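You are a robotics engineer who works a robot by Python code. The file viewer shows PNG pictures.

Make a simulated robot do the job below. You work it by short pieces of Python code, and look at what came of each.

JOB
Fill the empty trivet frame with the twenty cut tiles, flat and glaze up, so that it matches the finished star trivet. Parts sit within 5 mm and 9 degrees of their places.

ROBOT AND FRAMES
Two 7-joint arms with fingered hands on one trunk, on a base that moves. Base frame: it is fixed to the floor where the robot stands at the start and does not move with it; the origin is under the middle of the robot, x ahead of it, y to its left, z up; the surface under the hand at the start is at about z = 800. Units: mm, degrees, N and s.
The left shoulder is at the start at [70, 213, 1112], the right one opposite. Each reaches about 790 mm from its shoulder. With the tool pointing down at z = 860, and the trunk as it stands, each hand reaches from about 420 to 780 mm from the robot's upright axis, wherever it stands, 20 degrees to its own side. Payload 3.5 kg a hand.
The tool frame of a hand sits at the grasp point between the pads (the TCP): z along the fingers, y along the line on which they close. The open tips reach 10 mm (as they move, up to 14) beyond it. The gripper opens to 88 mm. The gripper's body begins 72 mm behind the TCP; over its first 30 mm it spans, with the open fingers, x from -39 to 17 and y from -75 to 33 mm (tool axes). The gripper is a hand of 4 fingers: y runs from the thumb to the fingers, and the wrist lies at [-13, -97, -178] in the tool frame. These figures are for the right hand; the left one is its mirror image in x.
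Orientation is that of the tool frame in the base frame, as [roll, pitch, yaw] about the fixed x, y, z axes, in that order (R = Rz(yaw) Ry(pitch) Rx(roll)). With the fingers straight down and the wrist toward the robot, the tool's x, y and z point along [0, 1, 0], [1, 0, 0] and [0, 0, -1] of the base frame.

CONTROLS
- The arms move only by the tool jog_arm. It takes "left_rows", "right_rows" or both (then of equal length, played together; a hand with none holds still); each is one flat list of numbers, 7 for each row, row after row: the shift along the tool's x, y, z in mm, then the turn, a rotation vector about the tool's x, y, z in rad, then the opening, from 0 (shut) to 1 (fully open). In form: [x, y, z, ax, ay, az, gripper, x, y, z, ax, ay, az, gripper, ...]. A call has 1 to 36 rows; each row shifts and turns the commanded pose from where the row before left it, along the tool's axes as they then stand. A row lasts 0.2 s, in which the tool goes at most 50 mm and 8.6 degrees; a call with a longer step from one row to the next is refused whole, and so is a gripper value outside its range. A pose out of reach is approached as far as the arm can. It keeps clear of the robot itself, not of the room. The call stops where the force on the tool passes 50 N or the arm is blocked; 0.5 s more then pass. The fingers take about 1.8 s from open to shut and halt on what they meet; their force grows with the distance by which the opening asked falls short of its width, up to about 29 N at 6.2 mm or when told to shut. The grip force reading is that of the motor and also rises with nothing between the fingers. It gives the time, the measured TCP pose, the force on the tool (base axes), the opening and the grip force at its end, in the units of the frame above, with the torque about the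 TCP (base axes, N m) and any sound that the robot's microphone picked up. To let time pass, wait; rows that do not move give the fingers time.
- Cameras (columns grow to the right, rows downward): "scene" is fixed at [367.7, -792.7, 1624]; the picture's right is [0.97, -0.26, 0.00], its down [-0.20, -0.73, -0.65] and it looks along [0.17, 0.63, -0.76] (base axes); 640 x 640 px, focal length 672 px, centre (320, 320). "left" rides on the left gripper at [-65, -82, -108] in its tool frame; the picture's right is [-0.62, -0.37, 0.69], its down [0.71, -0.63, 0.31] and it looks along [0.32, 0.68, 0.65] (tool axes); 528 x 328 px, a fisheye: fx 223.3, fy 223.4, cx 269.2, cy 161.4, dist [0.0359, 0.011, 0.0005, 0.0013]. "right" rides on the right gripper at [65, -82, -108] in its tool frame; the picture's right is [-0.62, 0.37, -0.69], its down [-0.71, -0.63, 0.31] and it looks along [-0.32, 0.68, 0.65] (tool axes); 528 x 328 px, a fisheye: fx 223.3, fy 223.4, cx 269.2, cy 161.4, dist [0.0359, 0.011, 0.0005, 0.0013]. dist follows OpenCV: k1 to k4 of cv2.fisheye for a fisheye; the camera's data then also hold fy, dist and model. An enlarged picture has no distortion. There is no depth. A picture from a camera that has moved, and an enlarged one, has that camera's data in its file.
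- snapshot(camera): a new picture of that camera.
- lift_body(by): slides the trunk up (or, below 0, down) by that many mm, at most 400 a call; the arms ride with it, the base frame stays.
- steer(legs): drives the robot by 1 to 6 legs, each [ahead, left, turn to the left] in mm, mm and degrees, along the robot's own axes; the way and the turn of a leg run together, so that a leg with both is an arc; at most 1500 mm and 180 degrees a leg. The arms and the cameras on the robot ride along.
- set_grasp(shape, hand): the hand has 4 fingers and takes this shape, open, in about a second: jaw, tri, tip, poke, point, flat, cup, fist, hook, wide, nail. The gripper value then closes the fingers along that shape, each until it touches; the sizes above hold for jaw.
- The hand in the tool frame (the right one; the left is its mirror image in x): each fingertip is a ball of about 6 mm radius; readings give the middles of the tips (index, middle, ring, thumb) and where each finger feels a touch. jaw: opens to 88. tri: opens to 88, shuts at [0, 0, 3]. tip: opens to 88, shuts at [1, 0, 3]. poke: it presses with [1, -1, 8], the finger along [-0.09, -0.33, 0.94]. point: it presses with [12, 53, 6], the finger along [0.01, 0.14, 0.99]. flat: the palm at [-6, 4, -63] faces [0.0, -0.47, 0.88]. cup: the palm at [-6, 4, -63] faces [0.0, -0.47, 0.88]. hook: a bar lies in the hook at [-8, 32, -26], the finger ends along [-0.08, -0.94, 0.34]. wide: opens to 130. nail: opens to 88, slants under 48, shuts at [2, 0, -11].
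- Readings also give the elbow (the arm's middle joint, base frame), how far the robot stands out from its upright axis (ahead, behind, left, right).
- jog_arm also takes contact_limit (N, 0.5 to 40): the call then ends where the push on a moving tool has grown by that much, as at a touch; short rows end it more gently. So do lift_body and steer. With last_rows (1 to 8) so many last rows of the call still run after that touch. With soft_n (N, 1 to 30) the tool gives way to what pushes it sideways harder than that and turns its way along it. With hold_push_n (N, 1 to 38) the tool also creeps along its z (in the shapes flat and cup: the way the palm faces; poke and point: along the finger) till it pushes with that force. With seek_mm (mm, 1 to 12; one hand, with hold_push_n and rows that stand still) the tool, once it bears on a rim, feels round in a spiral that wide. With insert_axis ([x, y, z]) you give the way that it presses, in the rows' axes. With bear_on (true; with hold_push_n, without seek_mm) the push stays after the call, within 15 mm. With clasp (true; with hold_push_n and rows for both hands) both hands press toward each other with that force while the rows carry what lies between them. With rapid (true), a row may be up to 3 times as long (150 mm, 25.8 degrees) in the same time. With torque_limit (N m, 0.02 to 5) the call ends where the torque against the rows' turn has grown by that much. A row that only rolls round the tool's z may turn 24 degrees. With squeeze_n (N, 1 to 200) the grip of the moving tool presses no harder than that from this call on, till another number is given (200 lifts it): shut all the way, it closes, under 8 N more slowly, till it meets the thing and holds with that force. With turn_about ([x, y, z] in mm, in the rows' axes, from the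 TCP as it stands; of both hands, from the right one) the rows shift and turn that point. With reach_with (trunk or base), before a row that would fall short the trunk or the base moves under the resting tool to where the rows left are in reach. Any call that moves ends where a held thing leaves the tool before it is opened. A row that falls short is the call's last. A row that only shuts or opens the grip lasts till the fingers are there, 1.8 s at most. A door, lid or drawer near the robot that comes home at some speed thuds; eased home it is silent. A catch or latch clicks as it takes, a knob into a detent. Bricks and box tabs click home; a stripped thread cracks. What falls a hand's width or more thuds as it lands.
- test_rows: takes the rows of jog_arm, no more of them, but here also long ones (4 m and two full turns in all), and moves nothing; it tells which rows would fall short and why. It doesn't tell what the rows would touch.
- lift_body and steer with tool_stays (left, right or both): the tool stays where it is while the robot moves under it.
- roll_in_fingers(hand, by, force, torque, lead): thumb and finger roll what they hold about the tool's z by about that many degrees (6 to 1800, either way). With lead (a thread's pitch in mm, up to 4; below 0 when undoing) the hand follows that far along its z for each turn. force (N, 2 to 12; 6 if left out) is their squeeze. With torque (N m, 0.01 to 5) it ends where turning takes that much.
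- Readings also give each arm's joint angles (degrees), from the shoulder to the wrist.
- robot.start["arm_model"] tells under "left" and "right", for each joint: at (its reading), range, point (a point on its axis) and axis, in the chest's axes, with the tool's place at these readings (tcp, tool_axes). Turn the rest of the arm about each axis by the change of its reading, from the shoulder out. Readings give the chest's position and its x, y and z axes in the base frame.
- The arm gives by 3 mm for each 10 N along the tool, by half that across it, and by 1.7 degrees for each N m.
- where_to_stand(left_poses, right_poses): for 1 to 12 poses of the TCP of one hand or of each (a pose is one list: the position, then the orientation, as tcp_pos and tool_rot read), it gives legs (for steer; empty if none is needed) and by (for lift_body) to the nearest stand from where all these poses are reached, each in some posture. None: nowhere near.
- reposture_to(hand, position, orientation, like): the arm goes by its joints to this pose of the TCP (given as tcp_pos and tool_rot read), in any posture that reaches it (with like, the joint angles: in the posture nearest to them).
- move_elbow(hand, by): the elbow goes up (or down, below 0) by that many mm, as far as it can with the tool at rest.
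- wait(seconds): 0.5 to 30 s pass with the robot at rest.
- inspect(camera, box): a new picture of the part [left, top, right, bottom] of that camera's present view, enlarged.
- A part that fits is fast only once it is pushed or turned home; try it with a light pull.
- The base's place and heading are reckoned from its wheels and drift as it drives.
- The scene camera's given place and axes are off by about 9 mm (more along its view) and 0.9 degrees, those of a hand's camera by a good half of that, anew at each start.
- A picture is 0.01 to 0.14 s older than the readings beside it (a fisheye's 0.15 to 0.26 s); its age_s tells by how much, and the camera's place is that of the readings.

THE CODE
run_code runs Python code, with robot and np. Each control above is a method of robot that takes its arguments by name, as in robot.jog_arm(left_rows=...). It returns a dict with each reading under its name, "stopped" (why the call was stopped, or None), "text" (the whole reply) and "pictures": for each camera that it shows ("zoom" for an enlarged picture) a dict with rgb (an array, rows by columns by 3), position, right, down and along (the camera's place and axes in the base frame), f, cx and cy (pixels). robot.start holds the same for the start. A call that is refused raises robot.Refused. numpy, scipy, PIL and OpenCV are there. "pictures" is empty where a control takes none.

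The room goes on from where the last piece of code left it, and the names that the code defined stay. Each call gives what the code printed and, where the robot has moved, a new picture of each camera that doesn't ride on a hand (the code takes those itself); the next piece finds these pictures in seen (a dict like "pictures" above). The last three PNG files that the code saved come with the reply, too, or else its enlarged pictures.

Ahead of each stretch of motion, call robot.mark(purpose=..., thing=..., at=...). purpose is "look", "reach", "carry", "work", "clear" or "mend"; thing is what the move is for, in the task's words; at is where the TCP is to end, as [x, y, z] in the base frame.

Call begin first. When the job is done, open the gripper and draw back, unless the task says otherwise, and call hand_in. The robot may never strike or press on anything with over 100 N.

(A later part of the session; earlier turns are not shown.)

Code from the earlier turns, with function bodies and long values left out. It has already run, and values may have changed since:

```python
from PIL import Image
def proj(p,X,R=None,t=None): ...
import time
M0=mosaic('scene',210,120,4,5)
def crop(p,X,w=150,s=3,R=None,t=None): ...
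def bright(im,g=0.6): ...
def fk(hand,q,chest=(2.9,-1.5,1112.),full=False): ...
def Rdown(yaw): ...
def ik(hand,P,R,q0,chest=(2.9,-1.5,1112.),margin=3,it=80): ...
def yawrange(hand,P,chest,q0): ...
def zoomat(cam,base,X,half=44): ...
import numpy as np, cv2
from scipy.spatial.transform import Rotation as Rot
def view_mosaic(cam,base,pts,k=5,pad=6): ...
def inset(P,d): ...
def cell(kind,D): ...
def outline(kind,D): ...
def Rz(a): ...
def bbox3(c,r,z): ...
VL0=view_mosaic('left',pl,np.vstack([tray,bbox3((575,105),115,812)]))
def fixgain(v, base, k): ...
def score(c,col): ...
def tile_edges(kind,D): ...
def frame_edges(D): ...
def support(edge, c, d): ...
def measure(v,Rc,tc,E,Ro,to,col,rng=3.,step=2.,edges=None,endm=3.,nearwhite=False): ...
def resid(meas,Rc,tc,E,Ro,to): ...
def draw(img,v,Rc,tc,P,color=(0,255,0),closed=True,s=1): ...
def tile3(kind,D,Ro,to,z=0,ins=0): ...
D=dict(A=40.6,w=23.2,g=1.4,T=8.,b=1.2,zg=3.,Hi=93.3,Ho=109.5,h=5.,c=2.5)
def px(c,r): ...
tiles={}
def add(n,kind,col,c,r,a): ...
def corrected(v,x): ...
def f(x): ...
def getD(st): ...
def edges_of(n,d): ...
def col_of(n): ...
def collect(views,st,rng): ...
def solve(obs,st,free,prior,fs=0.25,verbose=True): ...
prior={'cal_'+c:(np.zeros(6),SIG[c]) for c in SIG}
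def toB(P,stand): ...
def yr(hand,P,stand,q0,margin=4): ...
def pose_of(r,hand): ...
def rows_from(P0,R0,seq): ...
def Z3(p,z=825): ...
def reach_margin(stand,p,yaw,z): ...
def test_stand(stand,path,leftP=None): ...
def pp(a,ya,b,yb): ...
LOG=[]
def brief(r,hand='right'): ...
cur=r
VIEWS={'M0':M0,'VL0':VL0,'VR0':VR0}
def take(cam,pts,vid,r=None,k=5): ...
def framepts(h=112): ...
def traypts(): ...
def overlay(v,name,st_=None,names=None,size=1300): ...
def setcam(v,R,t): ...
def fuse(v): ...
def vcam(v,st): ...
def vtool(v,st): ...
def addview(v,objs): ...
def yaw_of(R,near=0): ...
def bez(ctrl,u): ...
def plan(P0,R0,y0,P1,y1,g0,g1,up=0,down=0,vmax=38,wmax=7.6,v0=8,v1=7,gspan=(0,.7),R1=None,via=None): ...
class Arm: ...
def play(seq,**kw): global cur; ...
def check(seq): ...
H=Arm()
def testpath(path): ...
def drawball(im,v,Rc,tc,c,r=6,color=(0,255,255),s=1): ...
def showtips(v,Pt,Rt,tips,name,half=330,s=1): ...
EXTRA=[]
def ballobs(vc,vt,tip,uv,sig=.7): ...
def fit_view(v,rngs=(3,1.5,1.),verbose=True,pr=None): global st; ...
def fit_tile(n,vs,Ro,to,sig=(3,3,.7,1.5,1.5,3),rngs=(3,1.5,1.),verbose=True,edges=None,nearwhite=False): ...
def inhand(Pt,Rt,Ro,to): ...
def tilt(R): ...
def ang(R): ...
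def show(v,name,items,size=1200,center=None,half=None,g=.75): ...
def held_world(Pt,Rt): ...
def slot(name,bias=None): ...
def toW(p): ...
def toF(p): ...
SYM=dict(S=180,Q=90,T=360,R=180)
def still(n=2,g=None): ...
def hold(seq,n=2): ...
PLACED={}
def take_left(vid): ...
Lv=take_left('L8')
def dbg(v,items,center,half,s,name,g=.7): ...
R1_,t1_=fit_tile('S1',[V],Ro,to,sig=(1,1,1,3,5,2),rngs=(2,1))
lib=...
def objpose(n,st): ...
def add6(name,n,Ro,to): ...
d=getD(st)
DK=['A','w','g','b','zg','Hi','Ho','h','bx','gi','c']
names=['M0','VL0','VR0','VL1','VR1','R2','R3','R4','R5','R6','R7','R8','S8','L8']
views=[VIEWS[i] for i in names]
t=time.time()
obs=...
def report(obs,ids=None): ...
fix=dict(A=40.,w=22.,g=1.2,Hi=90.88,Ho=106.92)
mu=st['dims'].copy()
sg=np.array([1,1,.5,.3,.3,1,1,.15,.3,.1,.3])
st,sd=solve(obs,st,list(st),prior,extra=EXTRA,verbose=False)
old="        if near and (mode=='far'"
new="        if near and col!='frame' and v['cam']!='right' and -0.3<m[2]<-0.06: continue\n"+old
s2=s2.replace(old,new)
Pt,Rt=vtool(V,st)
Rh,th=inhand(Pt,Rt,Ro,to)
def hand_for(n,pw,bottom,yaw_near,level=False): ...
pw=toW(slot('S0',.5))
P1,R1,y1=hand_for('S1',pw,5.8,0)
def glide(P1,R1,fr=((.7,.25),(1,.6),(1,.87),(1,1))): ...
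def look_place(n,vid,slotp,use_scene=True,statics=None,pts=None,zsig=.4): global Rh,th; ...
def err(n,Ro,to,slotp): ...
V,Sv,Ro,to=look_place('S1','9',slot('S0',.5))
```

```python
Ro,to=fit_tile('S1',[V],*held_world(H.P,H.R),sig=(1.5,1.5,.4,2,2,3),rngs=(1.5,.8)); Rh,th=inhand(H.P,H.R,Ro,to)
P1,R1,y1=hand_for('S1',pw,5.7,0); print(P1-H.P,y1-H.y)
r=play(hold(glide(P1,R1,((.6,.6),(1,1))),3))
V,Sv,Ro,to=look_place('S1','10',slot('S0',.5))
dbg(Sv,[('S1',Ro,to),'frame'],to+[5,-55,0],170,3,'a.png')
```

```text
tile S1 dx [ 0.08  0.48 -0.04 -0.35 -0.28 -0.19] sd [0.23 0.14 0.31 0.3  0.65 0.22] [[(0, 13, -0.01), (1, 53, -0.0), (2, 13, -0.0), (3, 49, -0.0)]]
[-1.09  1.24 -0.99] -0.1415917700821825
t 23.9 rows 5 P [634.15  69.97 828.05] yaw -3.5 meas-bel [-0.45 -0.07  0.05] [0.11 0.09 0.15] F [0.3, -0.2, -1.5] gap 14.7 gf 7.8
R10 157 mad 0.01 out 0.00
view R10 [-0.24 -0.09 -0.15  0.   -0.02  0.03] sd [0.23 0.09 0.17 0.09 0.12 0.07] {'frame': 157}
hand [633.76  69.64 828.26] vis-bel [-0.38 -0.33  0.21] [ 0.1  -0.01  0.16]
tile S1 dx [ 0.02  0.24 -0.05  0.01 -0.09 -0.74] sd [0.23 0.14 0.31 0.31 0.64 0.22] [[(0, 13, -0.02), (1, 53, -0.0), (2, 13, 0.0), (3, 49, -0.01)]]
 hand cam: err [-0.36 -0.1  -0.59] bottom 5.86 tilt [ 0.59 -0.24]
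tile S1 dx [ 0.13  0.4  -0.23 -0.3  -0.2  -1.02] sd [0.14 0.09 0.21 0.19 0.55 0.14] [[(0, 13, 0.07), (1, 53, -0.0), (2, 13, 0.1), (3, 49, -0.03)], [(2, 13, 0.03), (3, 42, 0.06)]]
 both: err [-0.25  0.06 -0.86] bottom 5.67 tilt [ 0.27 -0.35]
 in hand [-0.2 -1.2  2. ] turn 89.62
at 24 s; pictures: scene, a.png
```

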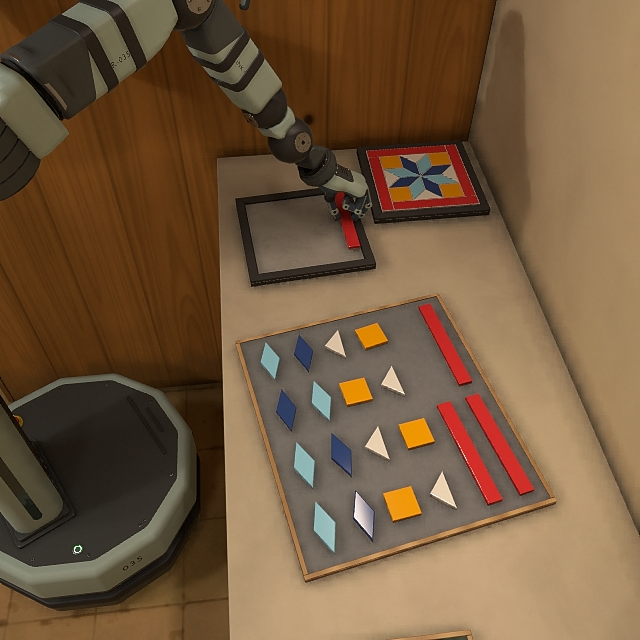

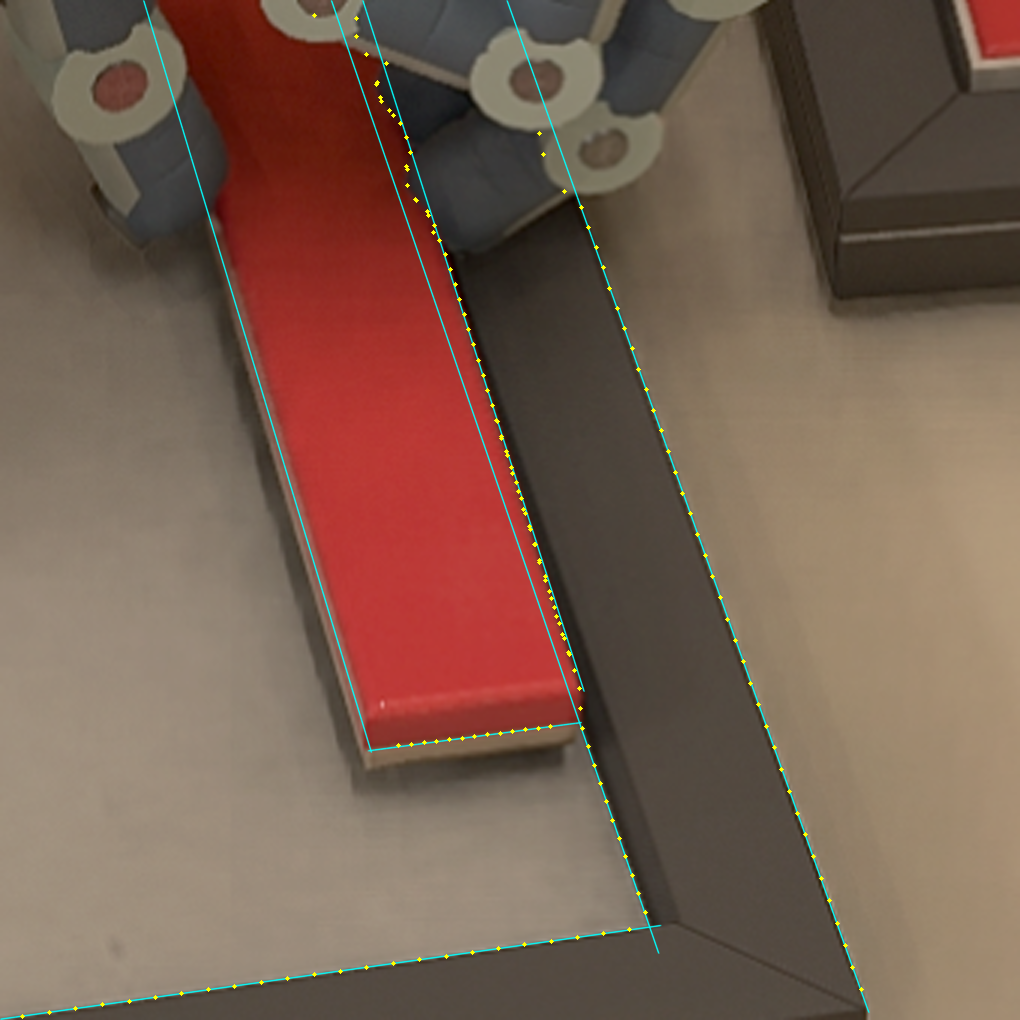

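```python
robot.mark(purpose='clear',thing='red border strip',at=[float(a) for a in H.P])
r=play(still(3,.36)); print(r['text'].split('chest axes')[1][60:],r.get('right_touch'),r['right_fingertips'])
def look_after(n,vid,slotp,rng=4):
    V=take('right',np.vstack([framepts(),bbox3(H.P,30,H.P[2])]),'R'+vid); addview(V,['frame']+[m for m in PLACED if m!=n])
    Pt,Rt=fit_view(V,rngs=(2.,1.2,.8),verbose=False); print('hand vis-bel',Pt-H.P)
    pw=toW(slotp); Ro,to=Rz(pw[2]),np.r_[pw[:2],st['floor'][0]+8]
    Sv=take('scene',framepts(),'S'+vid)
    R2,t2=fit_tile(n,[V,Sv],Ro,to,sig=(2,2,1.5,4,4,3),rngs=(rng,2,1))
    print(' free fit: err',err(n,R2,t2,slotp),'bottom %.2f'%(t2[2]-8-st['floor'][0]),'tilt',tilt(R2))
    R3,t3=fit_tile(n,[V,Sv],Rz(ang(R2)),np.r_[t2[:2],st['floor'][0]+8],sig=(2,2,.05,.05,.05,3),rngs=(1.5,.8))
    print(' flat fit: err',err(n,R3,t3,slotp))
    H.P,H.R=Pt,Rt; H.y=yaw_of(Rt,H.y)
    return V,Sv,R3,t3
V,Sv,Ro,to=look_after('S1','11',slot('S0',.5))
show(V,'a.png',[('S1',Ro,to),'frame'],size=1300); show(Sv,'b.png',[('S1',Ro,to)],size=1000)
```

```text
t 25.7 rows 3 P [633.76  69.64 828.26] yaw -3.3 meas-bel [-0.06  0.26  0.14] [ 0.    0.   -0.01] F [0.0, 0.6, -1.1] gap 29.6 gf 0.2
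0036, 0.0009, 1.0]] None [[6.7, 21.7, 3.7], [-7.2, 22.3, 4.2], [-20.9, -6.1, -47.1], [-0.2, -23.3, 3.5]]
hand vis-bel [0.06 0.06 0.33]
tile S1 dx [ 0.2   0.26 -0.24 -0.22 -1.17  0.29] sd [0.1  0.1  0.17 0.15 0.6  0.1 ] [[(0, 6, -0.02), (1, 51, -0.03), (2, 13, -0.02), (3, 49, 0.0)], [(2, 13, 0.02), (3, 49, -0.04)]]
 free fit: err [0.19 0.27 0.29] bottom -0.24 tilt [-0.21 -1.17]
tile S1 dx [-0.05 -0.02 -0.01 -0.   -0.01  0.1 ] sd [0.05 0.1  0.05 0.04 0.05 0.06] [[(0, 6, -0.01), (1, 50, -0.13), (2, 13, -0.01), (3, 49, -0.02)], [(2, 13, 0.01), (3, 48, -0.06)]]
 flat fit: err [0.14 0.25 0.39]
at 26 s; pictures: scene, a.png, b.png
```

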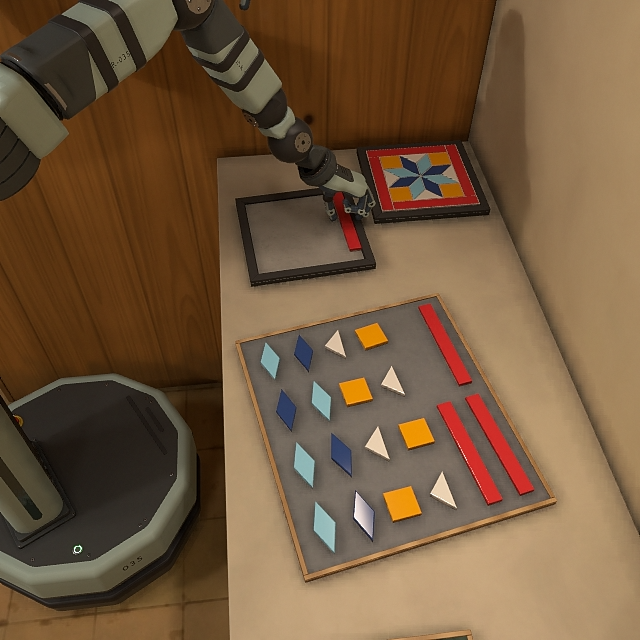

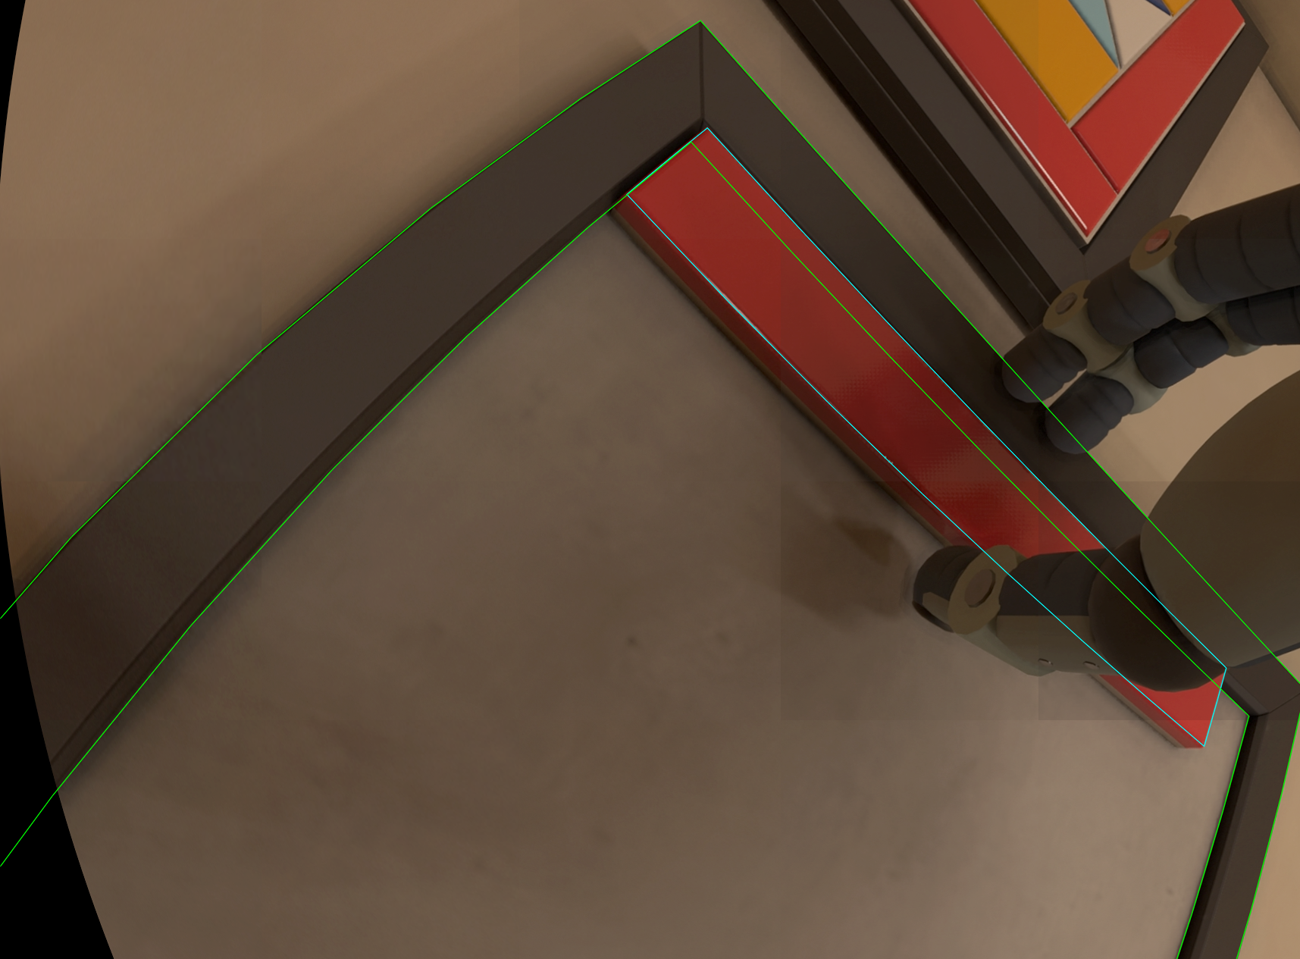

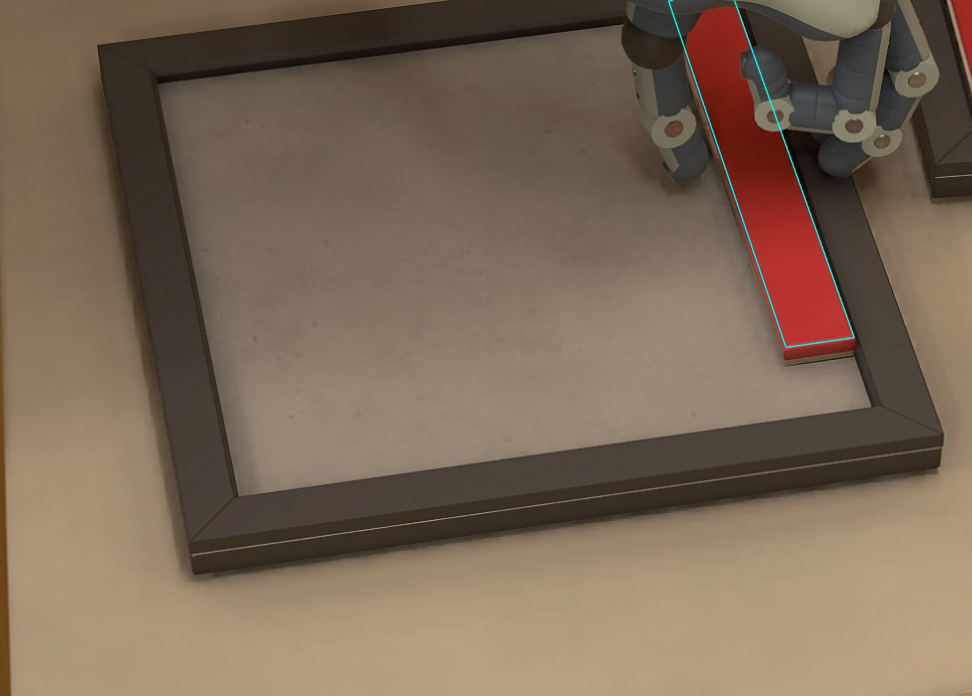

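```python
def commit(n,Ro,to,slotname):
    # earlier views keep the tile's old place under another name
    old=n+'_tray'
    if old not in st:
        tiles[old]=dict(kind=tiles[n]['kind'],col=tiles[n]['col']); st[old]=st[n].copy()
        for v in VIEWS.values():
            if 'objs' in v: v['objs']=[old if m==n else m for m in v['objs']]
    PLACED[n]=slotname; st[n]=np.r_[to[:2],ang(Ro)]
commit('S1',Ro,to,'S0')
def rect(v,c,hx,hy,z,s=6,a=0):
    Rc,tc=vcam(v,st); rr,cc=np.mgrid[0:int(2*hx*s),0:int(2*hy*s)]
    X=np.stack([hx-(rr+.5)/s,hy-(cc+.5)/s,0*rr],-1)@Rz(a).T+np.r_[c[:2],z]
    uv=proj(v,X,Rc,tc)-.5
    return cv2.remap(v['rgb'],uv[...,0].astype('float32'),uv[...,1].astype('float32'),cv2.INTER_LINEAR)
ims=[]
for v,n in ((M0,'S3'),(VL0,'S3'),(M0,'S4'),(VL0,'S4')):
    im=bright(rect(v,st[n],40,30,808.6,10,st[n][2]-90))
    for x in range(-40,41,5): cv2.line(im,(0,(40-x)*10),(30 if x%10 else 60,(40-x)*10),(0,255,255),1); cv2.putText(im,str(x),(62,(40-x)*10+4),0,.4,(0,255,255))
    ims.append(im[:,:380])
Image.fromarray(np.hstack(ims)).save('a.png')
print({n:st[n] for n in('S2','S3','S4')})
```

```text
{'S2': array([ 670.18, -416.57,   93.98]), 'S3': array([ 705.29, -234.47,   92.63]), 'S4': array([ 715.14, -414.12,   94.6 ])}
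at 26 s; pictures: a.png
```

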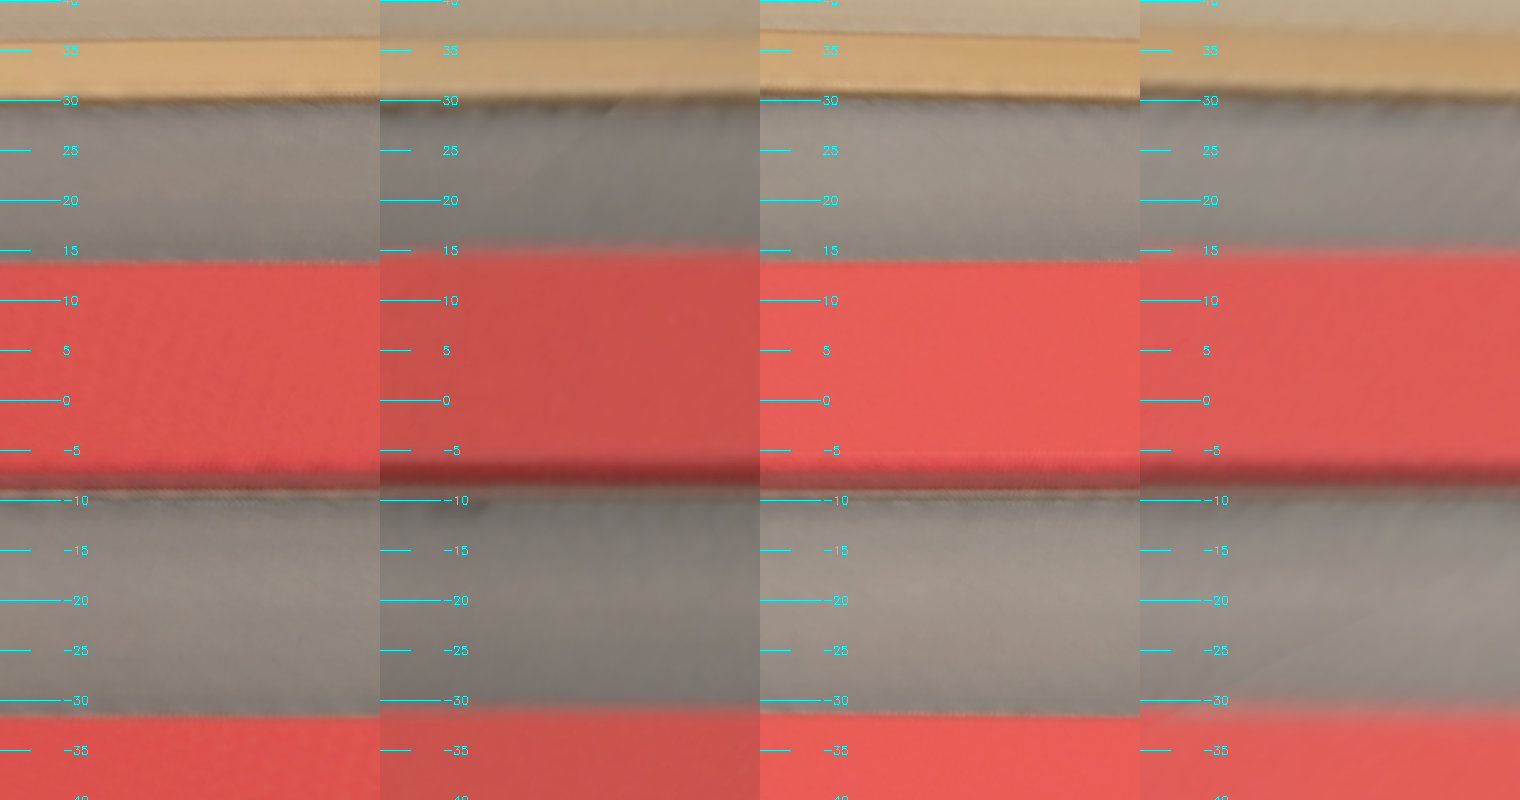

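```python
CNT=[12]
def vid(): CNT[0]+=1; return str(CNT[0])
ZG=819.0
def ontray(): return [n for n in tiles if len(n)==2 and n[0] in 'SQTLD' and n not in PLACED]
def near_tiles(P,R,excl=()):
    c=P+R@np.array([30,-40,0.]); return [n for n in ontray() if n not in excl and np.linalg.norm(st[n][:2]-c[:2])<(190 if tiles[n]['kind']=='S' else 135)]
def view_pts(P,R,z):
    return np.array([[x,y,0] for x in(-90,-45,0,45,90) for y in(-110,-55,0,45)])@R.T*[1,1,0]+np.r_[P[:2],z]
def reach(n,yaw,g,off=(0,-1.),what='tile',z=None,up=22,down=30):
    """off: where the tile's middle is to sit in the tool's x,y"""
    R=Rdown(yaw); G=np.r_[st[n][:2],ZG if z is None else z]-R@np.r_[off,0]
    robot.mark(purpose='reach',thing=what,at=[float(a) for a in G])
    seq=plan(H.P,H.R,H.y,G+[0,0,14],yaw,H.g,g,up=up,down=down,v0=7,v1=7,gspan=(.2,.7))
    seq+=[(G+[0,0,dz],R,g) for dz in(8.5,4,1.2,0,0,0)]
    c=check(seq)
    if 'every row' not in c: print(c); return None
    r=play(seq); print('touch',r.get('right_touch'))
    V=take('right',view_pts(H.P,H.R,816),'R'+vid()); addview(V,near_tiles(H.P,H.R))
    Pt,Rt=fit_view(V,rngs=(3,1.5,.8)); print('vis-bel',Pt-H.P,Rot.from_matrix(Rt@H.R.T).as_rotvec(degrees=True))
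    H.P,H.R=Pt,Rt; H.y=yaw_of(Rt,H.y)
    print('tile in tool',inhand(Pt,Rt,*objpose(n,st))[1],'z',Pt[2])
    H.goal=(G,R,yaw)
    return V
V=reach('S3',st['S3'][2]-90,.36,what='red border strip')
show(V,'a.png',V['objs'],size=1000)
```

```text
t 29.4 rows 18 P [ 706.29 -234.43  819.  ] yaw 2.6 meas-bel [-2.79 -1.17 -0.4 ] [0.1  0.   0.17] F [0.4, -0.6, -0.1] gap 29.6 gf 0.1
touch None
R13 165 mad 0.05 out 0.00
view R13 [ 1.24  0.17  0.09 -0.03  0.02 -0.02] sd [0.1  0.1  0.12 0.08 0.12 0.06] {'Q1': 46, 'S3': 119}
vis-bel [-1.06 -0.7   0.15] [ 0.03 -0.03  0.1 ]
tile in tool [0.65 0.09 2.56] z 819.1514914449989
at 29 s; pictures: scene, a.png
```

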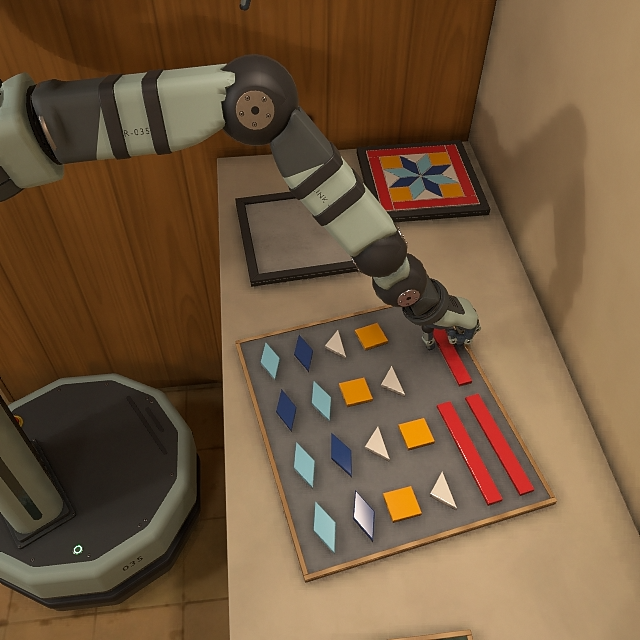

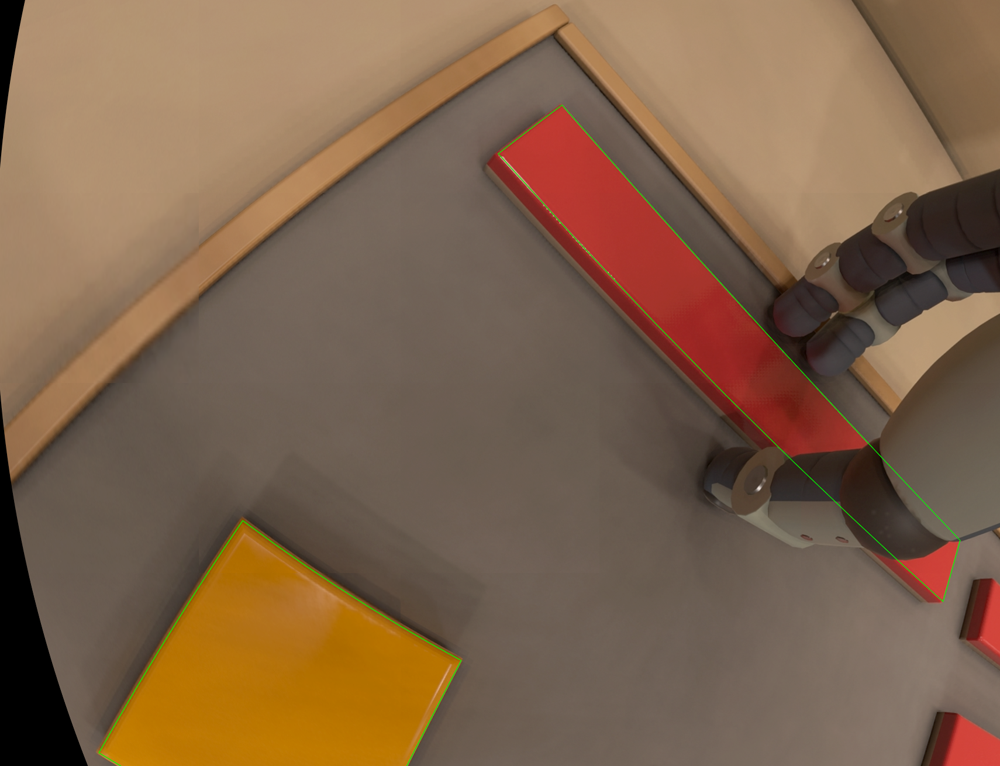

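```python
ZG=818.7
def grip(n,sq=8,nstill=3):
    global Rh,th
    G,R,yaw=H.goal; G=np.r_[G[:2],ZG]
    r=play([(G,R,0.)]*(1+nstill),squeeze_n=sq); print('tips',r['right_fingertips'],'touch',r.get('right_touch'))
    V=take('right',view_pts(H.P,H.R,816),'R'+vid()); addview(V,near_tiles(H.P,H.R,[n]))
    Pt,Rt=fit_view(V,rngs=(2,1.2,.8),verbose=False)
    if sum(len(d) for _,_,m in V.get('obs',[]) for _,d,_ in m)<90: Pt,Rt=H.P,H.R; set_view_tool(V,Pt,Rt)
    print('vis-bel',Pt-H.P)
    Ro,to=fit_tile(n,[V],*objpose(n,st),sig=(2,2,.2,1,1,4),rngs=(4,2,.8)); print('moved',to[:2]-st[n][:2],ang(Ro)-st[n][2],'tilt',tilt(Ro))
    Rh,th=inhand(Pt,Rt,Ro,to); print('in hand',th,'turn %.2f'%(ang(Ro)-yaw_of(Rt)))
    return V,Ro,to
def set_view_tool(v,Pt,Rt):
    k='v_'+v['id']; st[k]=np.zeros(6); P0,R0=vtool(v,st); Q=Rt@R0.T
    st[k]=np.r_[Pt-(v['pivot']+Q@(P0-v['pivot'])),Rot.from_matrix(Q).as_rotvec(degrees=True)]
def carry(n,sl,yaw,bottom,what,up=24,down=26,via=None,nstill=4):
    pw=toW(sl); P1,R1,y1=hand_for(n,pw,bottom,yaw)
    robot.mark(purpose='carry',thing=what,at=[float(P1[0]),float(P1[1]),float(P1[2]-3)])
    seq=plan(H.P,H.R,H.y,P1,y1,0,0,up=up,down=down,v0=3,v1=3,via=via); seq=hold(seq,nstill)
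    c=check(seq)
    if 'every row' not in c: print(c); return None
    r=play(seq); print('touch',r.get('right_touch'),'q',r['right_joint angles'],'elbow',r['right_elbow'])
    return r
V,Ro,to=grip('S3')
if cur['right_gripper_force']>5:
    sl=slot('S3',.5); r=carry('S3',sl,87,10.,'red border strip')
    V,Sv,Ro,to=look_place('S3',vid(),sl)
    show(V,'a.png',[('S3',Ro,to),'frame']+list(PLACED),size=1300)
```

```text
t 30.7 rows 4 P [ 706.29 -234.43  818.7 ] yaw 2.6 meas-bel [ 0.61  0.73 -0.1 ] [0.1  0.1  0.17] F [0.0, 0.4, 0.8] gap 13.8 gf 8.3
tips [[7.0, 14.6, 2.4], [-6.8, 12.3, 4.2], [-20.5, -6.2, -48.2], [0.1, -14.4, 2.8]] touch [[6.5, 10.1, 3.0], [-7.0, 9.9, 4.2], None, [0.3, -10.9, 2.4]]
vis-bel [0. 0. 0.]
tile S3 dx [-0.57 -0.01 -0.05  0.32  0.18 -0.03] sd [0.14 0.14 0.18 0.19 0.51 0.15] [[(0, 13, 0.01), (1, 53, 0.0), (2, 13, 0.01), (3, 48, -0.0)]]
moved [-0.57 -0.01] -0.032645540387946426 tilt [0.32 0.18]
in hand [ 0.02 -1.57  2.16] turn 89.97
t 34.6 rows 19 P [560.26 -16.8  832.74] yaw 87.2 meas-bel [-0.06  2.9  -0.54] [-0.29  0.22 -0.42] F [0.1, 0.6, -0.2] gap 13.3 gf 8.1
touch [[6.8, 10.0, 3.2], [-8.7, 9.7, 4.3], None, [-0.1, -10.7, 2.0]] q [102.4, 7.2, -32.5, 83.9, -65.6, -1.8, -62.5] elbow [441.1, -71.4, 1239.4]
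R15 336 mad 0.03 out 0.01
view R15 [ 0.57 -0.42 -0.29  0.01  0.04  0.05] sd [0.12 0.11 0.14 0.04 0.06 0.04] {'frame': 327, 'S1': 9}
hand [560.27 -15.4  832.23] vis-bel [ 0.02  1.39 -0.51] [-0.25  0.29 -0.41]
tile S3 dx [ 0.19  0.69  0.11 -0.39 -0.82 -1.32] sd [0.15 0.23 0.31 0.61 0.33 0.23] [[(0, 13, -0.0), (1, 53, -0.0), (2, 13, -0.0), (3, 49, -0.01)]]
 hand cam: err [ 0.09  2.08 -1.73] bottom 9.61 tilt [-0.77 -0.18]
tile S3 dx [-0.12  1.11 -0.76 -0.02 -1.53 -2.05] sd [0.08 0.17 0.19 0.36 0.17 0.15] [[(0, 13, 0.04), (1, 55, 0.07), (2, 13, -0.17), (3, 49, -0.15)], [(0, 13, 0.0), (1, 64, -0.04), (2, 13, 0.19), (3, 53, 0.12)]]
 both: err [-0.25  2.49 -2.46] bottom 8.74 tilt [-0.41 -0.89]
 in hand [ 0.19 -0.46  2.91] turn 87.92
at 35 s; pictures: scene, a.png
```

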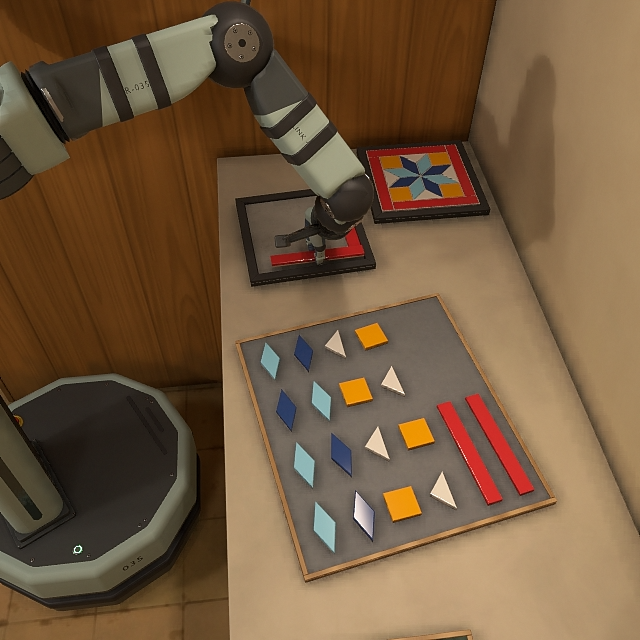

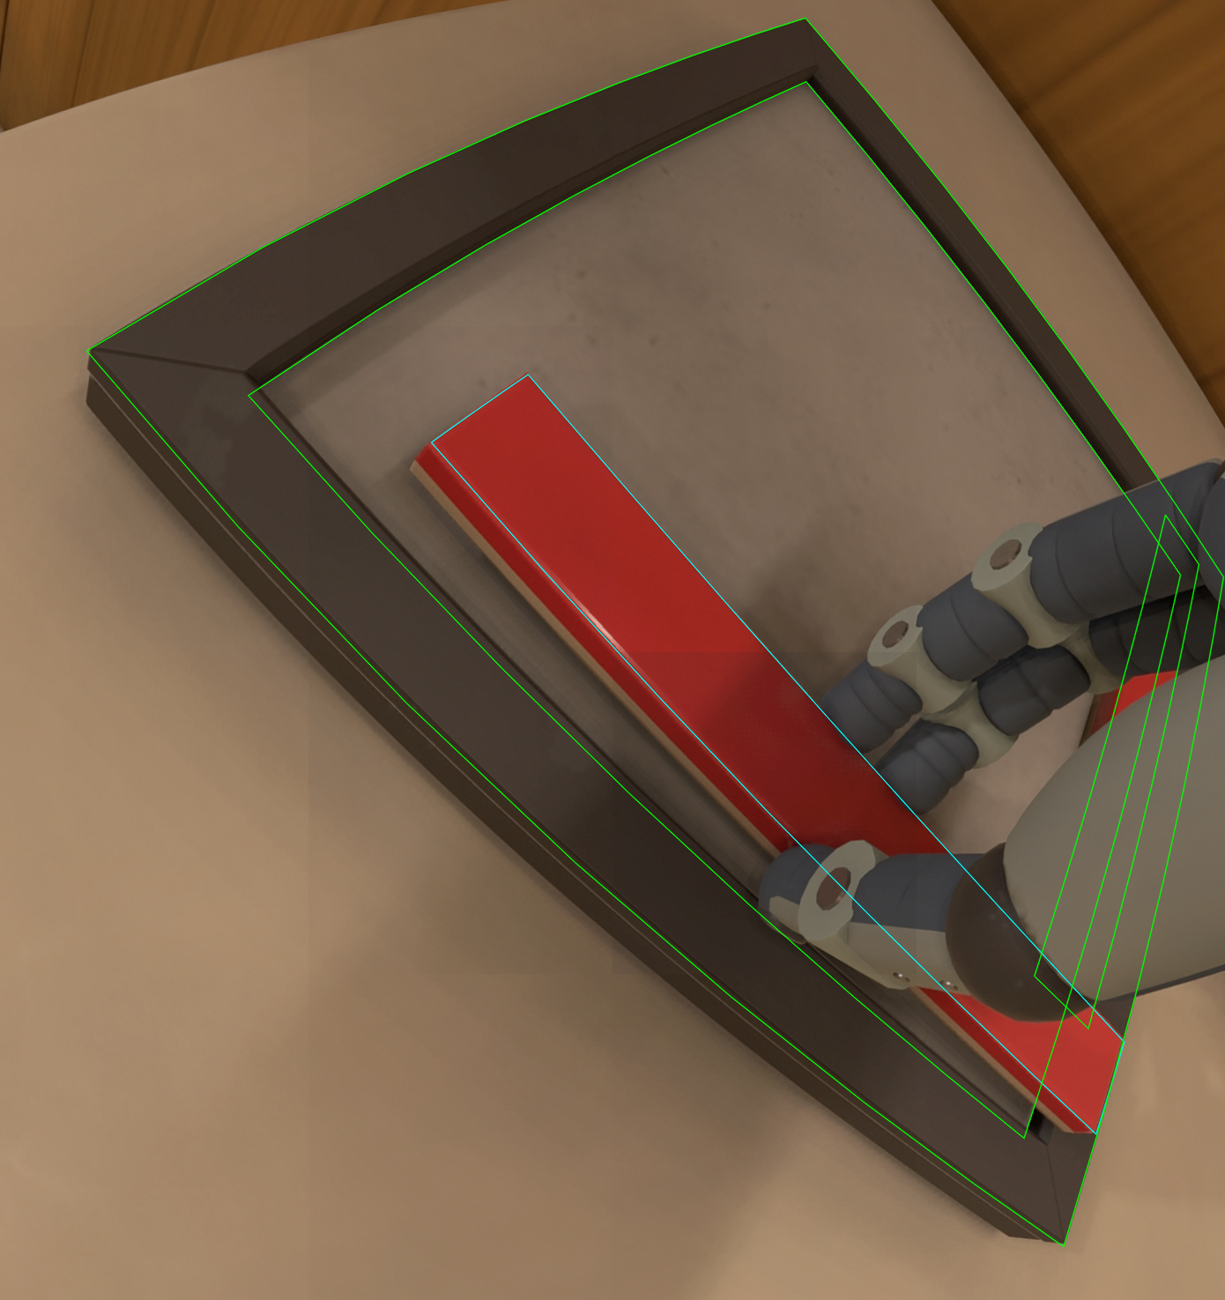

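```python
Pb,Rb=LOG[-1][0].copy(),LOG[-1][1].copy()
for i in range(2):
    cur=robot.wait(seconds=.5); H.P,H.R=Pb,Rb; print(cur['clock'],np.array(cur['right_tcp_pos'])-Pb)
    V,Sv,Ro,to=look_place('S3',vid(),sl)
```

```text
35.1 [-0.06  3.   -0.54]
R16 338 mad 0.03 out 0.01
view R16 [ 0.16 -0.51 -0.52  0.02  0.05  0.02] sd [0.12 0.11 0.15 0.04 0.06 0.04] {'frame': 329, 'S1': 9}
hand [559.8  -15.39 832.  ] vis-bel [-0.46  1.41 -0.75] [-0.24  0.3  -0.43]
tile S3 dx [0.19 0.07 0.17 0.39 0.42 0.57] sd [0.16 0.23 0.31 0.63 0.34 0.22] [[(0, 13, -0.0), (1, 53, -0.01), (2, 13, -0.0), (3, 49, -0.02)]]
 hand cam: err [-0.54  2.56 -1.92] bottom 8.67 tilt [-0.01 -0.46]
tile S3 dx [ 0.37 -0.16  0.42 -0.3   0.77  0.72] sd [0.11 0.16 0.18 0.32 0.18 0.16] [[(0, 13, -0.09), (1, 53, 0.0), (2, 13, -0.01), (3, 48, -0.06)], [(1, 64, -0.01), (2, 13, -0.09), (3, 53, 0.04)]]
 both: err [-0.35  2.34 -1.75] bottom 8.92 tilt [-0.7  -0.11]
 in hand [-0.18 -0.6   2.49] turn 88.64
35.6 [-0.06  3.   -0.54]
R17 315 mad 0.02 out 0.01
view R17 [ 0.16 -0.46 -0.53  0.02  0.05  0.04] sd [0.12 0.11 0.15 0.04 0.06 0.05] {'frame': 306, 'S1': 9}
hand [559.8  -15.33 831.98] vis-bel [-0.46  1.46 -0.76] [-0.24  0.3  -0.41]
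tile S3 dx [-0.09  0.01  0.04  0.35 -0.06  0.03] sd [0.16 0.23 0.31 0.63 0.33 0.23] [[(0, 13, -0.0), (1, 53, -0.0), (2, 13, -0.01), (3, 49, -0.01)]]
 hand cam: err [-0.44  2.4  -1.71] bottom 8.95 tilt [-0.35 -0.17]
tile S3 dx [ 0.    0.   -0.04  0.   -0.02 -0.03] sd [0.11 0.16 0.19 0.33 0.18 0.16] [[(0, 13, -0.1), (1, 53, 0.01), (2, 13, -0.01), (3, 49, -0.07)], [(1, 64, -0.02), (2, 13, -0.09), (3, 53, 0.06)]]
 both: err [-0.35  2.4  -1.76] bottom 8.88 tilt [-0.69 -0.13]
 in hand [-0.18 -0.59  2.52] turn 88.62
at 36 s; pictures: scene, 484_zoom.png, 486_zoom.png, 487_zoom.png
```

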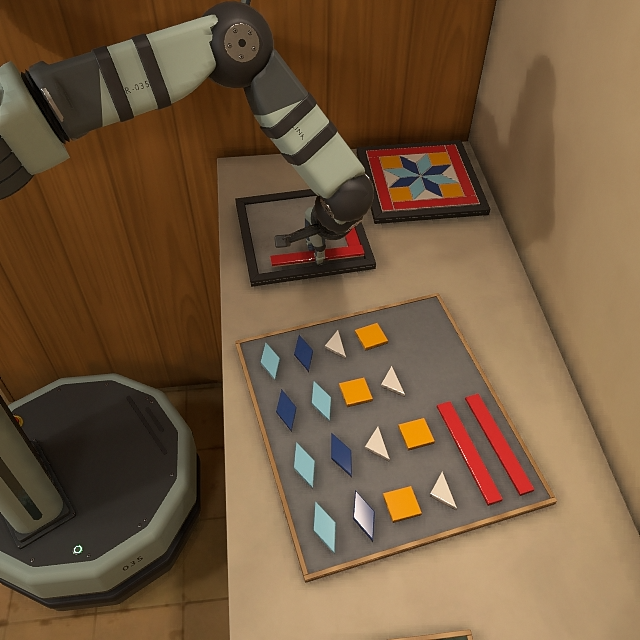

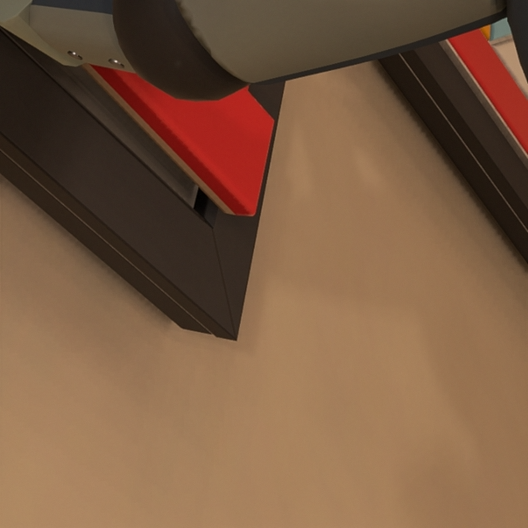

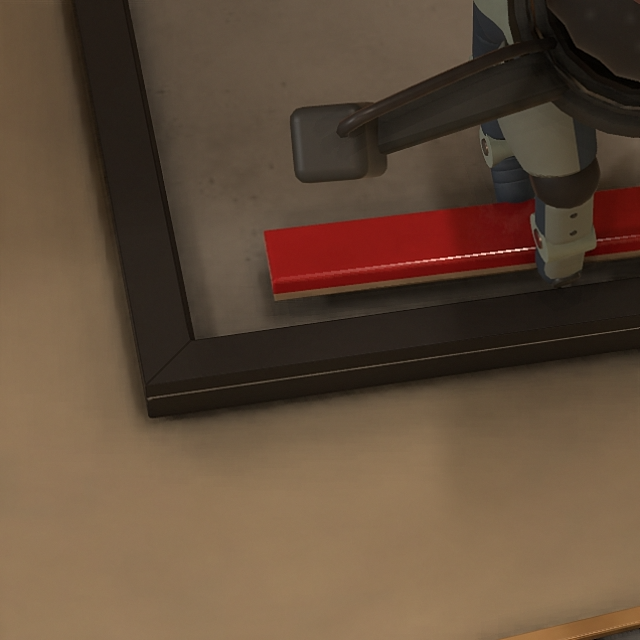

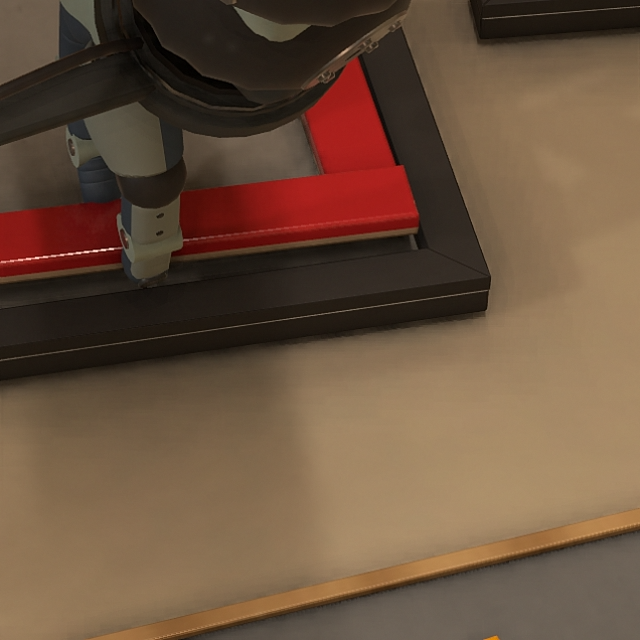

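```python
def trim(n,sl,bottom,back=0.,fr=((.75,.15),(1,.6),(1,1)),nstill=3,yaw_gain=1.):
    """back: share of the last vision-minus-command offset that is taken to vanish with the next move"""
    Pb=LOG[-1][0]; H.P=H.P-back*(H.P-Pb)*[1,1,0]
    P1,R1,y1=hand_for(n,toW(sl),bottom,H.y); print('trim',P1-H.P,'%.2f'%(y1-H.y))
    return play(hold(glide(P1,R1,fr),nstill))
r=trim('S3',sl,5.8,back=.5)
V,Sv,Ro,to=look_place('S3',vid(),sl)
show(V,'a.png',[('S3',Ro,to),'frame']+list(PLACED),size=1000)
```

```text
trim [-0.03 -1.7  -3.07] 1.76
t 36.9 rows 6 P [560.   -17.76 828.91] yaw 88.6 meas-bel [ 0.6   1.76 -0.01] [-0.1  -0.2   0.12] F [-1.1, 0.2, -0.7] gap 13.3 gf 8.1
R18 307 mad 0.02 out 0.00
view R18 [ 0.44 -0.53  0.57  0.06  0.08  0.06] sd [0.12 0.12 0.11 0.04 0.06 0.04] {'frame': 298, 'S1': 9}
hand [560.89 -16.67 829.47] vis-bel [0.89 1.09 0.56] [ 0.03 -0.12  0.19]
tile S3 dx [-0.13  0.02  0.05  0.29 -0.03  0.04] sd [0.16 0.23 0.31 0.64 0.32 0.23] [[(0, 13, -0.0), (1, 53, -0.0), (2, 13, -0.0), (3, 48, -0.01)]]
 hand cam: err [0.72 1.15 0.22] bottom 6.42 tilt [-0.12 -0.6 ]
tile S3 dx [-0.08  0.2  -0.4   0.2  -0.32 -0.3 ] sd [0.12 0.18 0.2  0.36 0.2  0.17] [[(0, 13, -0.17), (1, 53, 0.05), (2, 13, -0.03), (3, 48, -0.14)], [(1, 64, -0.04), (2, 13, -0.12), (3, 51, 0.1)]]
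 both: err [ 0.75  1.33 -0.11] bottom 5.96 tilt [-0.21 -0.89]
 in hand [-0.09 -0.4   2.93] turn 88.32
at 37 s; pictures: scene, a.png
```

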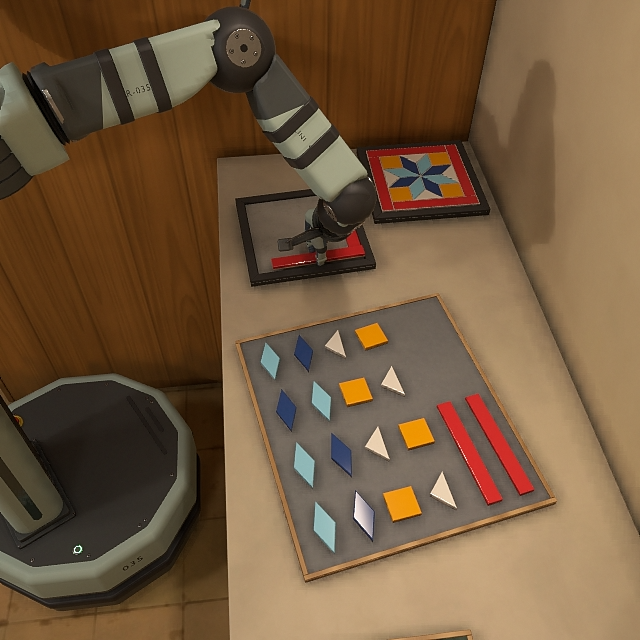

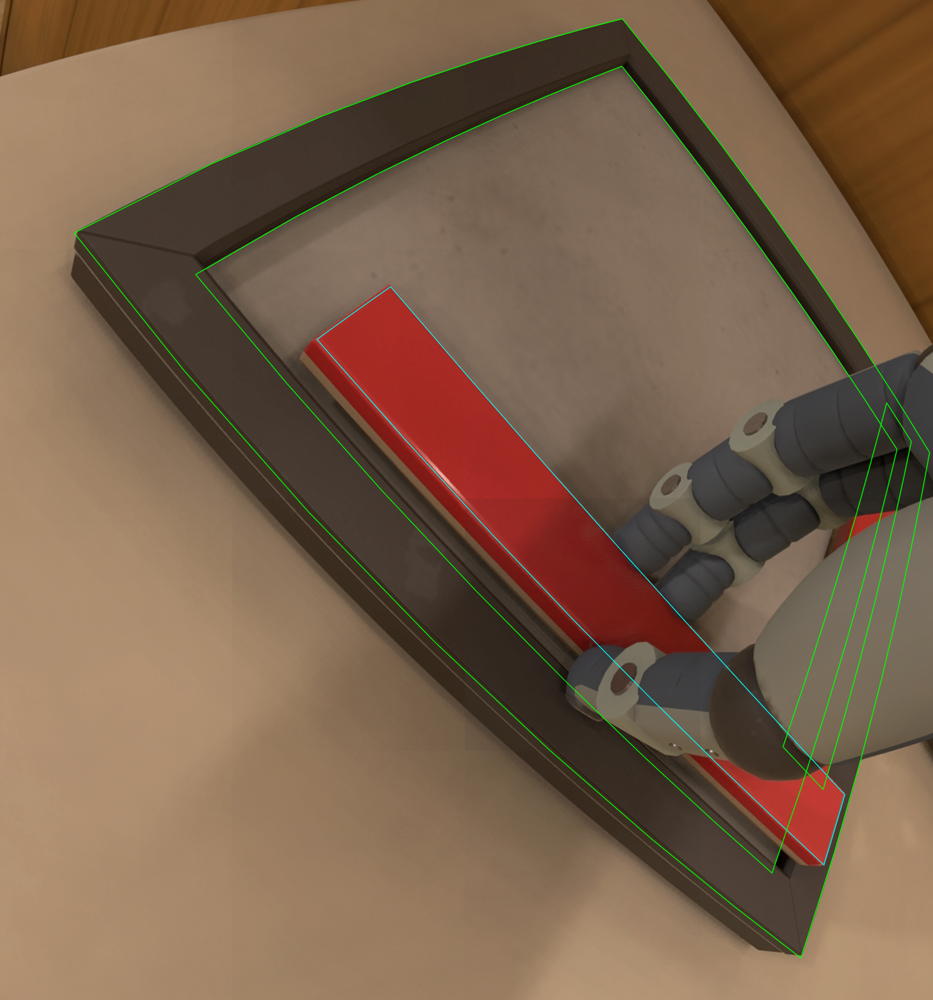

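```python
r=trim('S3',sl,5.6,fr=((1,1),),nstill=3)
V,Sv,Ro,to=look_place('S3',vid(),sl)
show(V,'a.png',[('S3',Ro,to),'frame']+list(PLACED),size=700)
```

```text
trim [-0.81 -1.29 -0.36] 0.11
t 37.8 rows 4 P [560.08 -17.96 829.11] yaw 88.9 meas-bel [ 2.02 -0.04 -0.31] [-0.1  -0.1  -0.17] F [-0.5, 0.2, -0.1] gap 13.8 gf 8.1
R19 321 mad 0.02 out 0.03
view R19 [-0.73 -0.38 -0.43  0.07  0.05  0.04] sd [0.12 0.17 0.12 0.04 0.06 0.05] {'frame': 313, 'S1': 8}
hand [560.81 -19.13 829.16] vis-bel [ 0.73 -1.17  0.04] [ 0.05 -0.08 -0.14]
tile S3 dx [ 0.1   0.11  0.2   0.1  -0.02  0.89] sd [0.16 0.23 0.31 0.65 0.32 0.22] [[(0, 13, -0.01), (1, 52, -0.01), (2, 13, -0.01), (3, 48, -0.02)]]
 hand cam: err [ 0.88 -1.02  0.75] bottom 5.85 tilt [-0.08 -0.86]
tile S3 dx [ 0.1  -0.06  0.45 -0.6   0.23  0.99] sd [0.12 0.17 0.2  0.33 0.19 0.17] [[(0, 13, 0.07), (1, 52, -0.03), (2, 13, -0.06), (3, 48, -0.04)], [(1, 64, 0.01), (2, 13, 0.18), (3, 52, 0.02)]]
 both: err [ 0.89 -1.19  0.86] bottom 6.09 tilt [-0.78 -0.62]
 in hand [-0.2  -0.46  2.48] turn 89.31
at 38 s; pictures: scene, a.png
```

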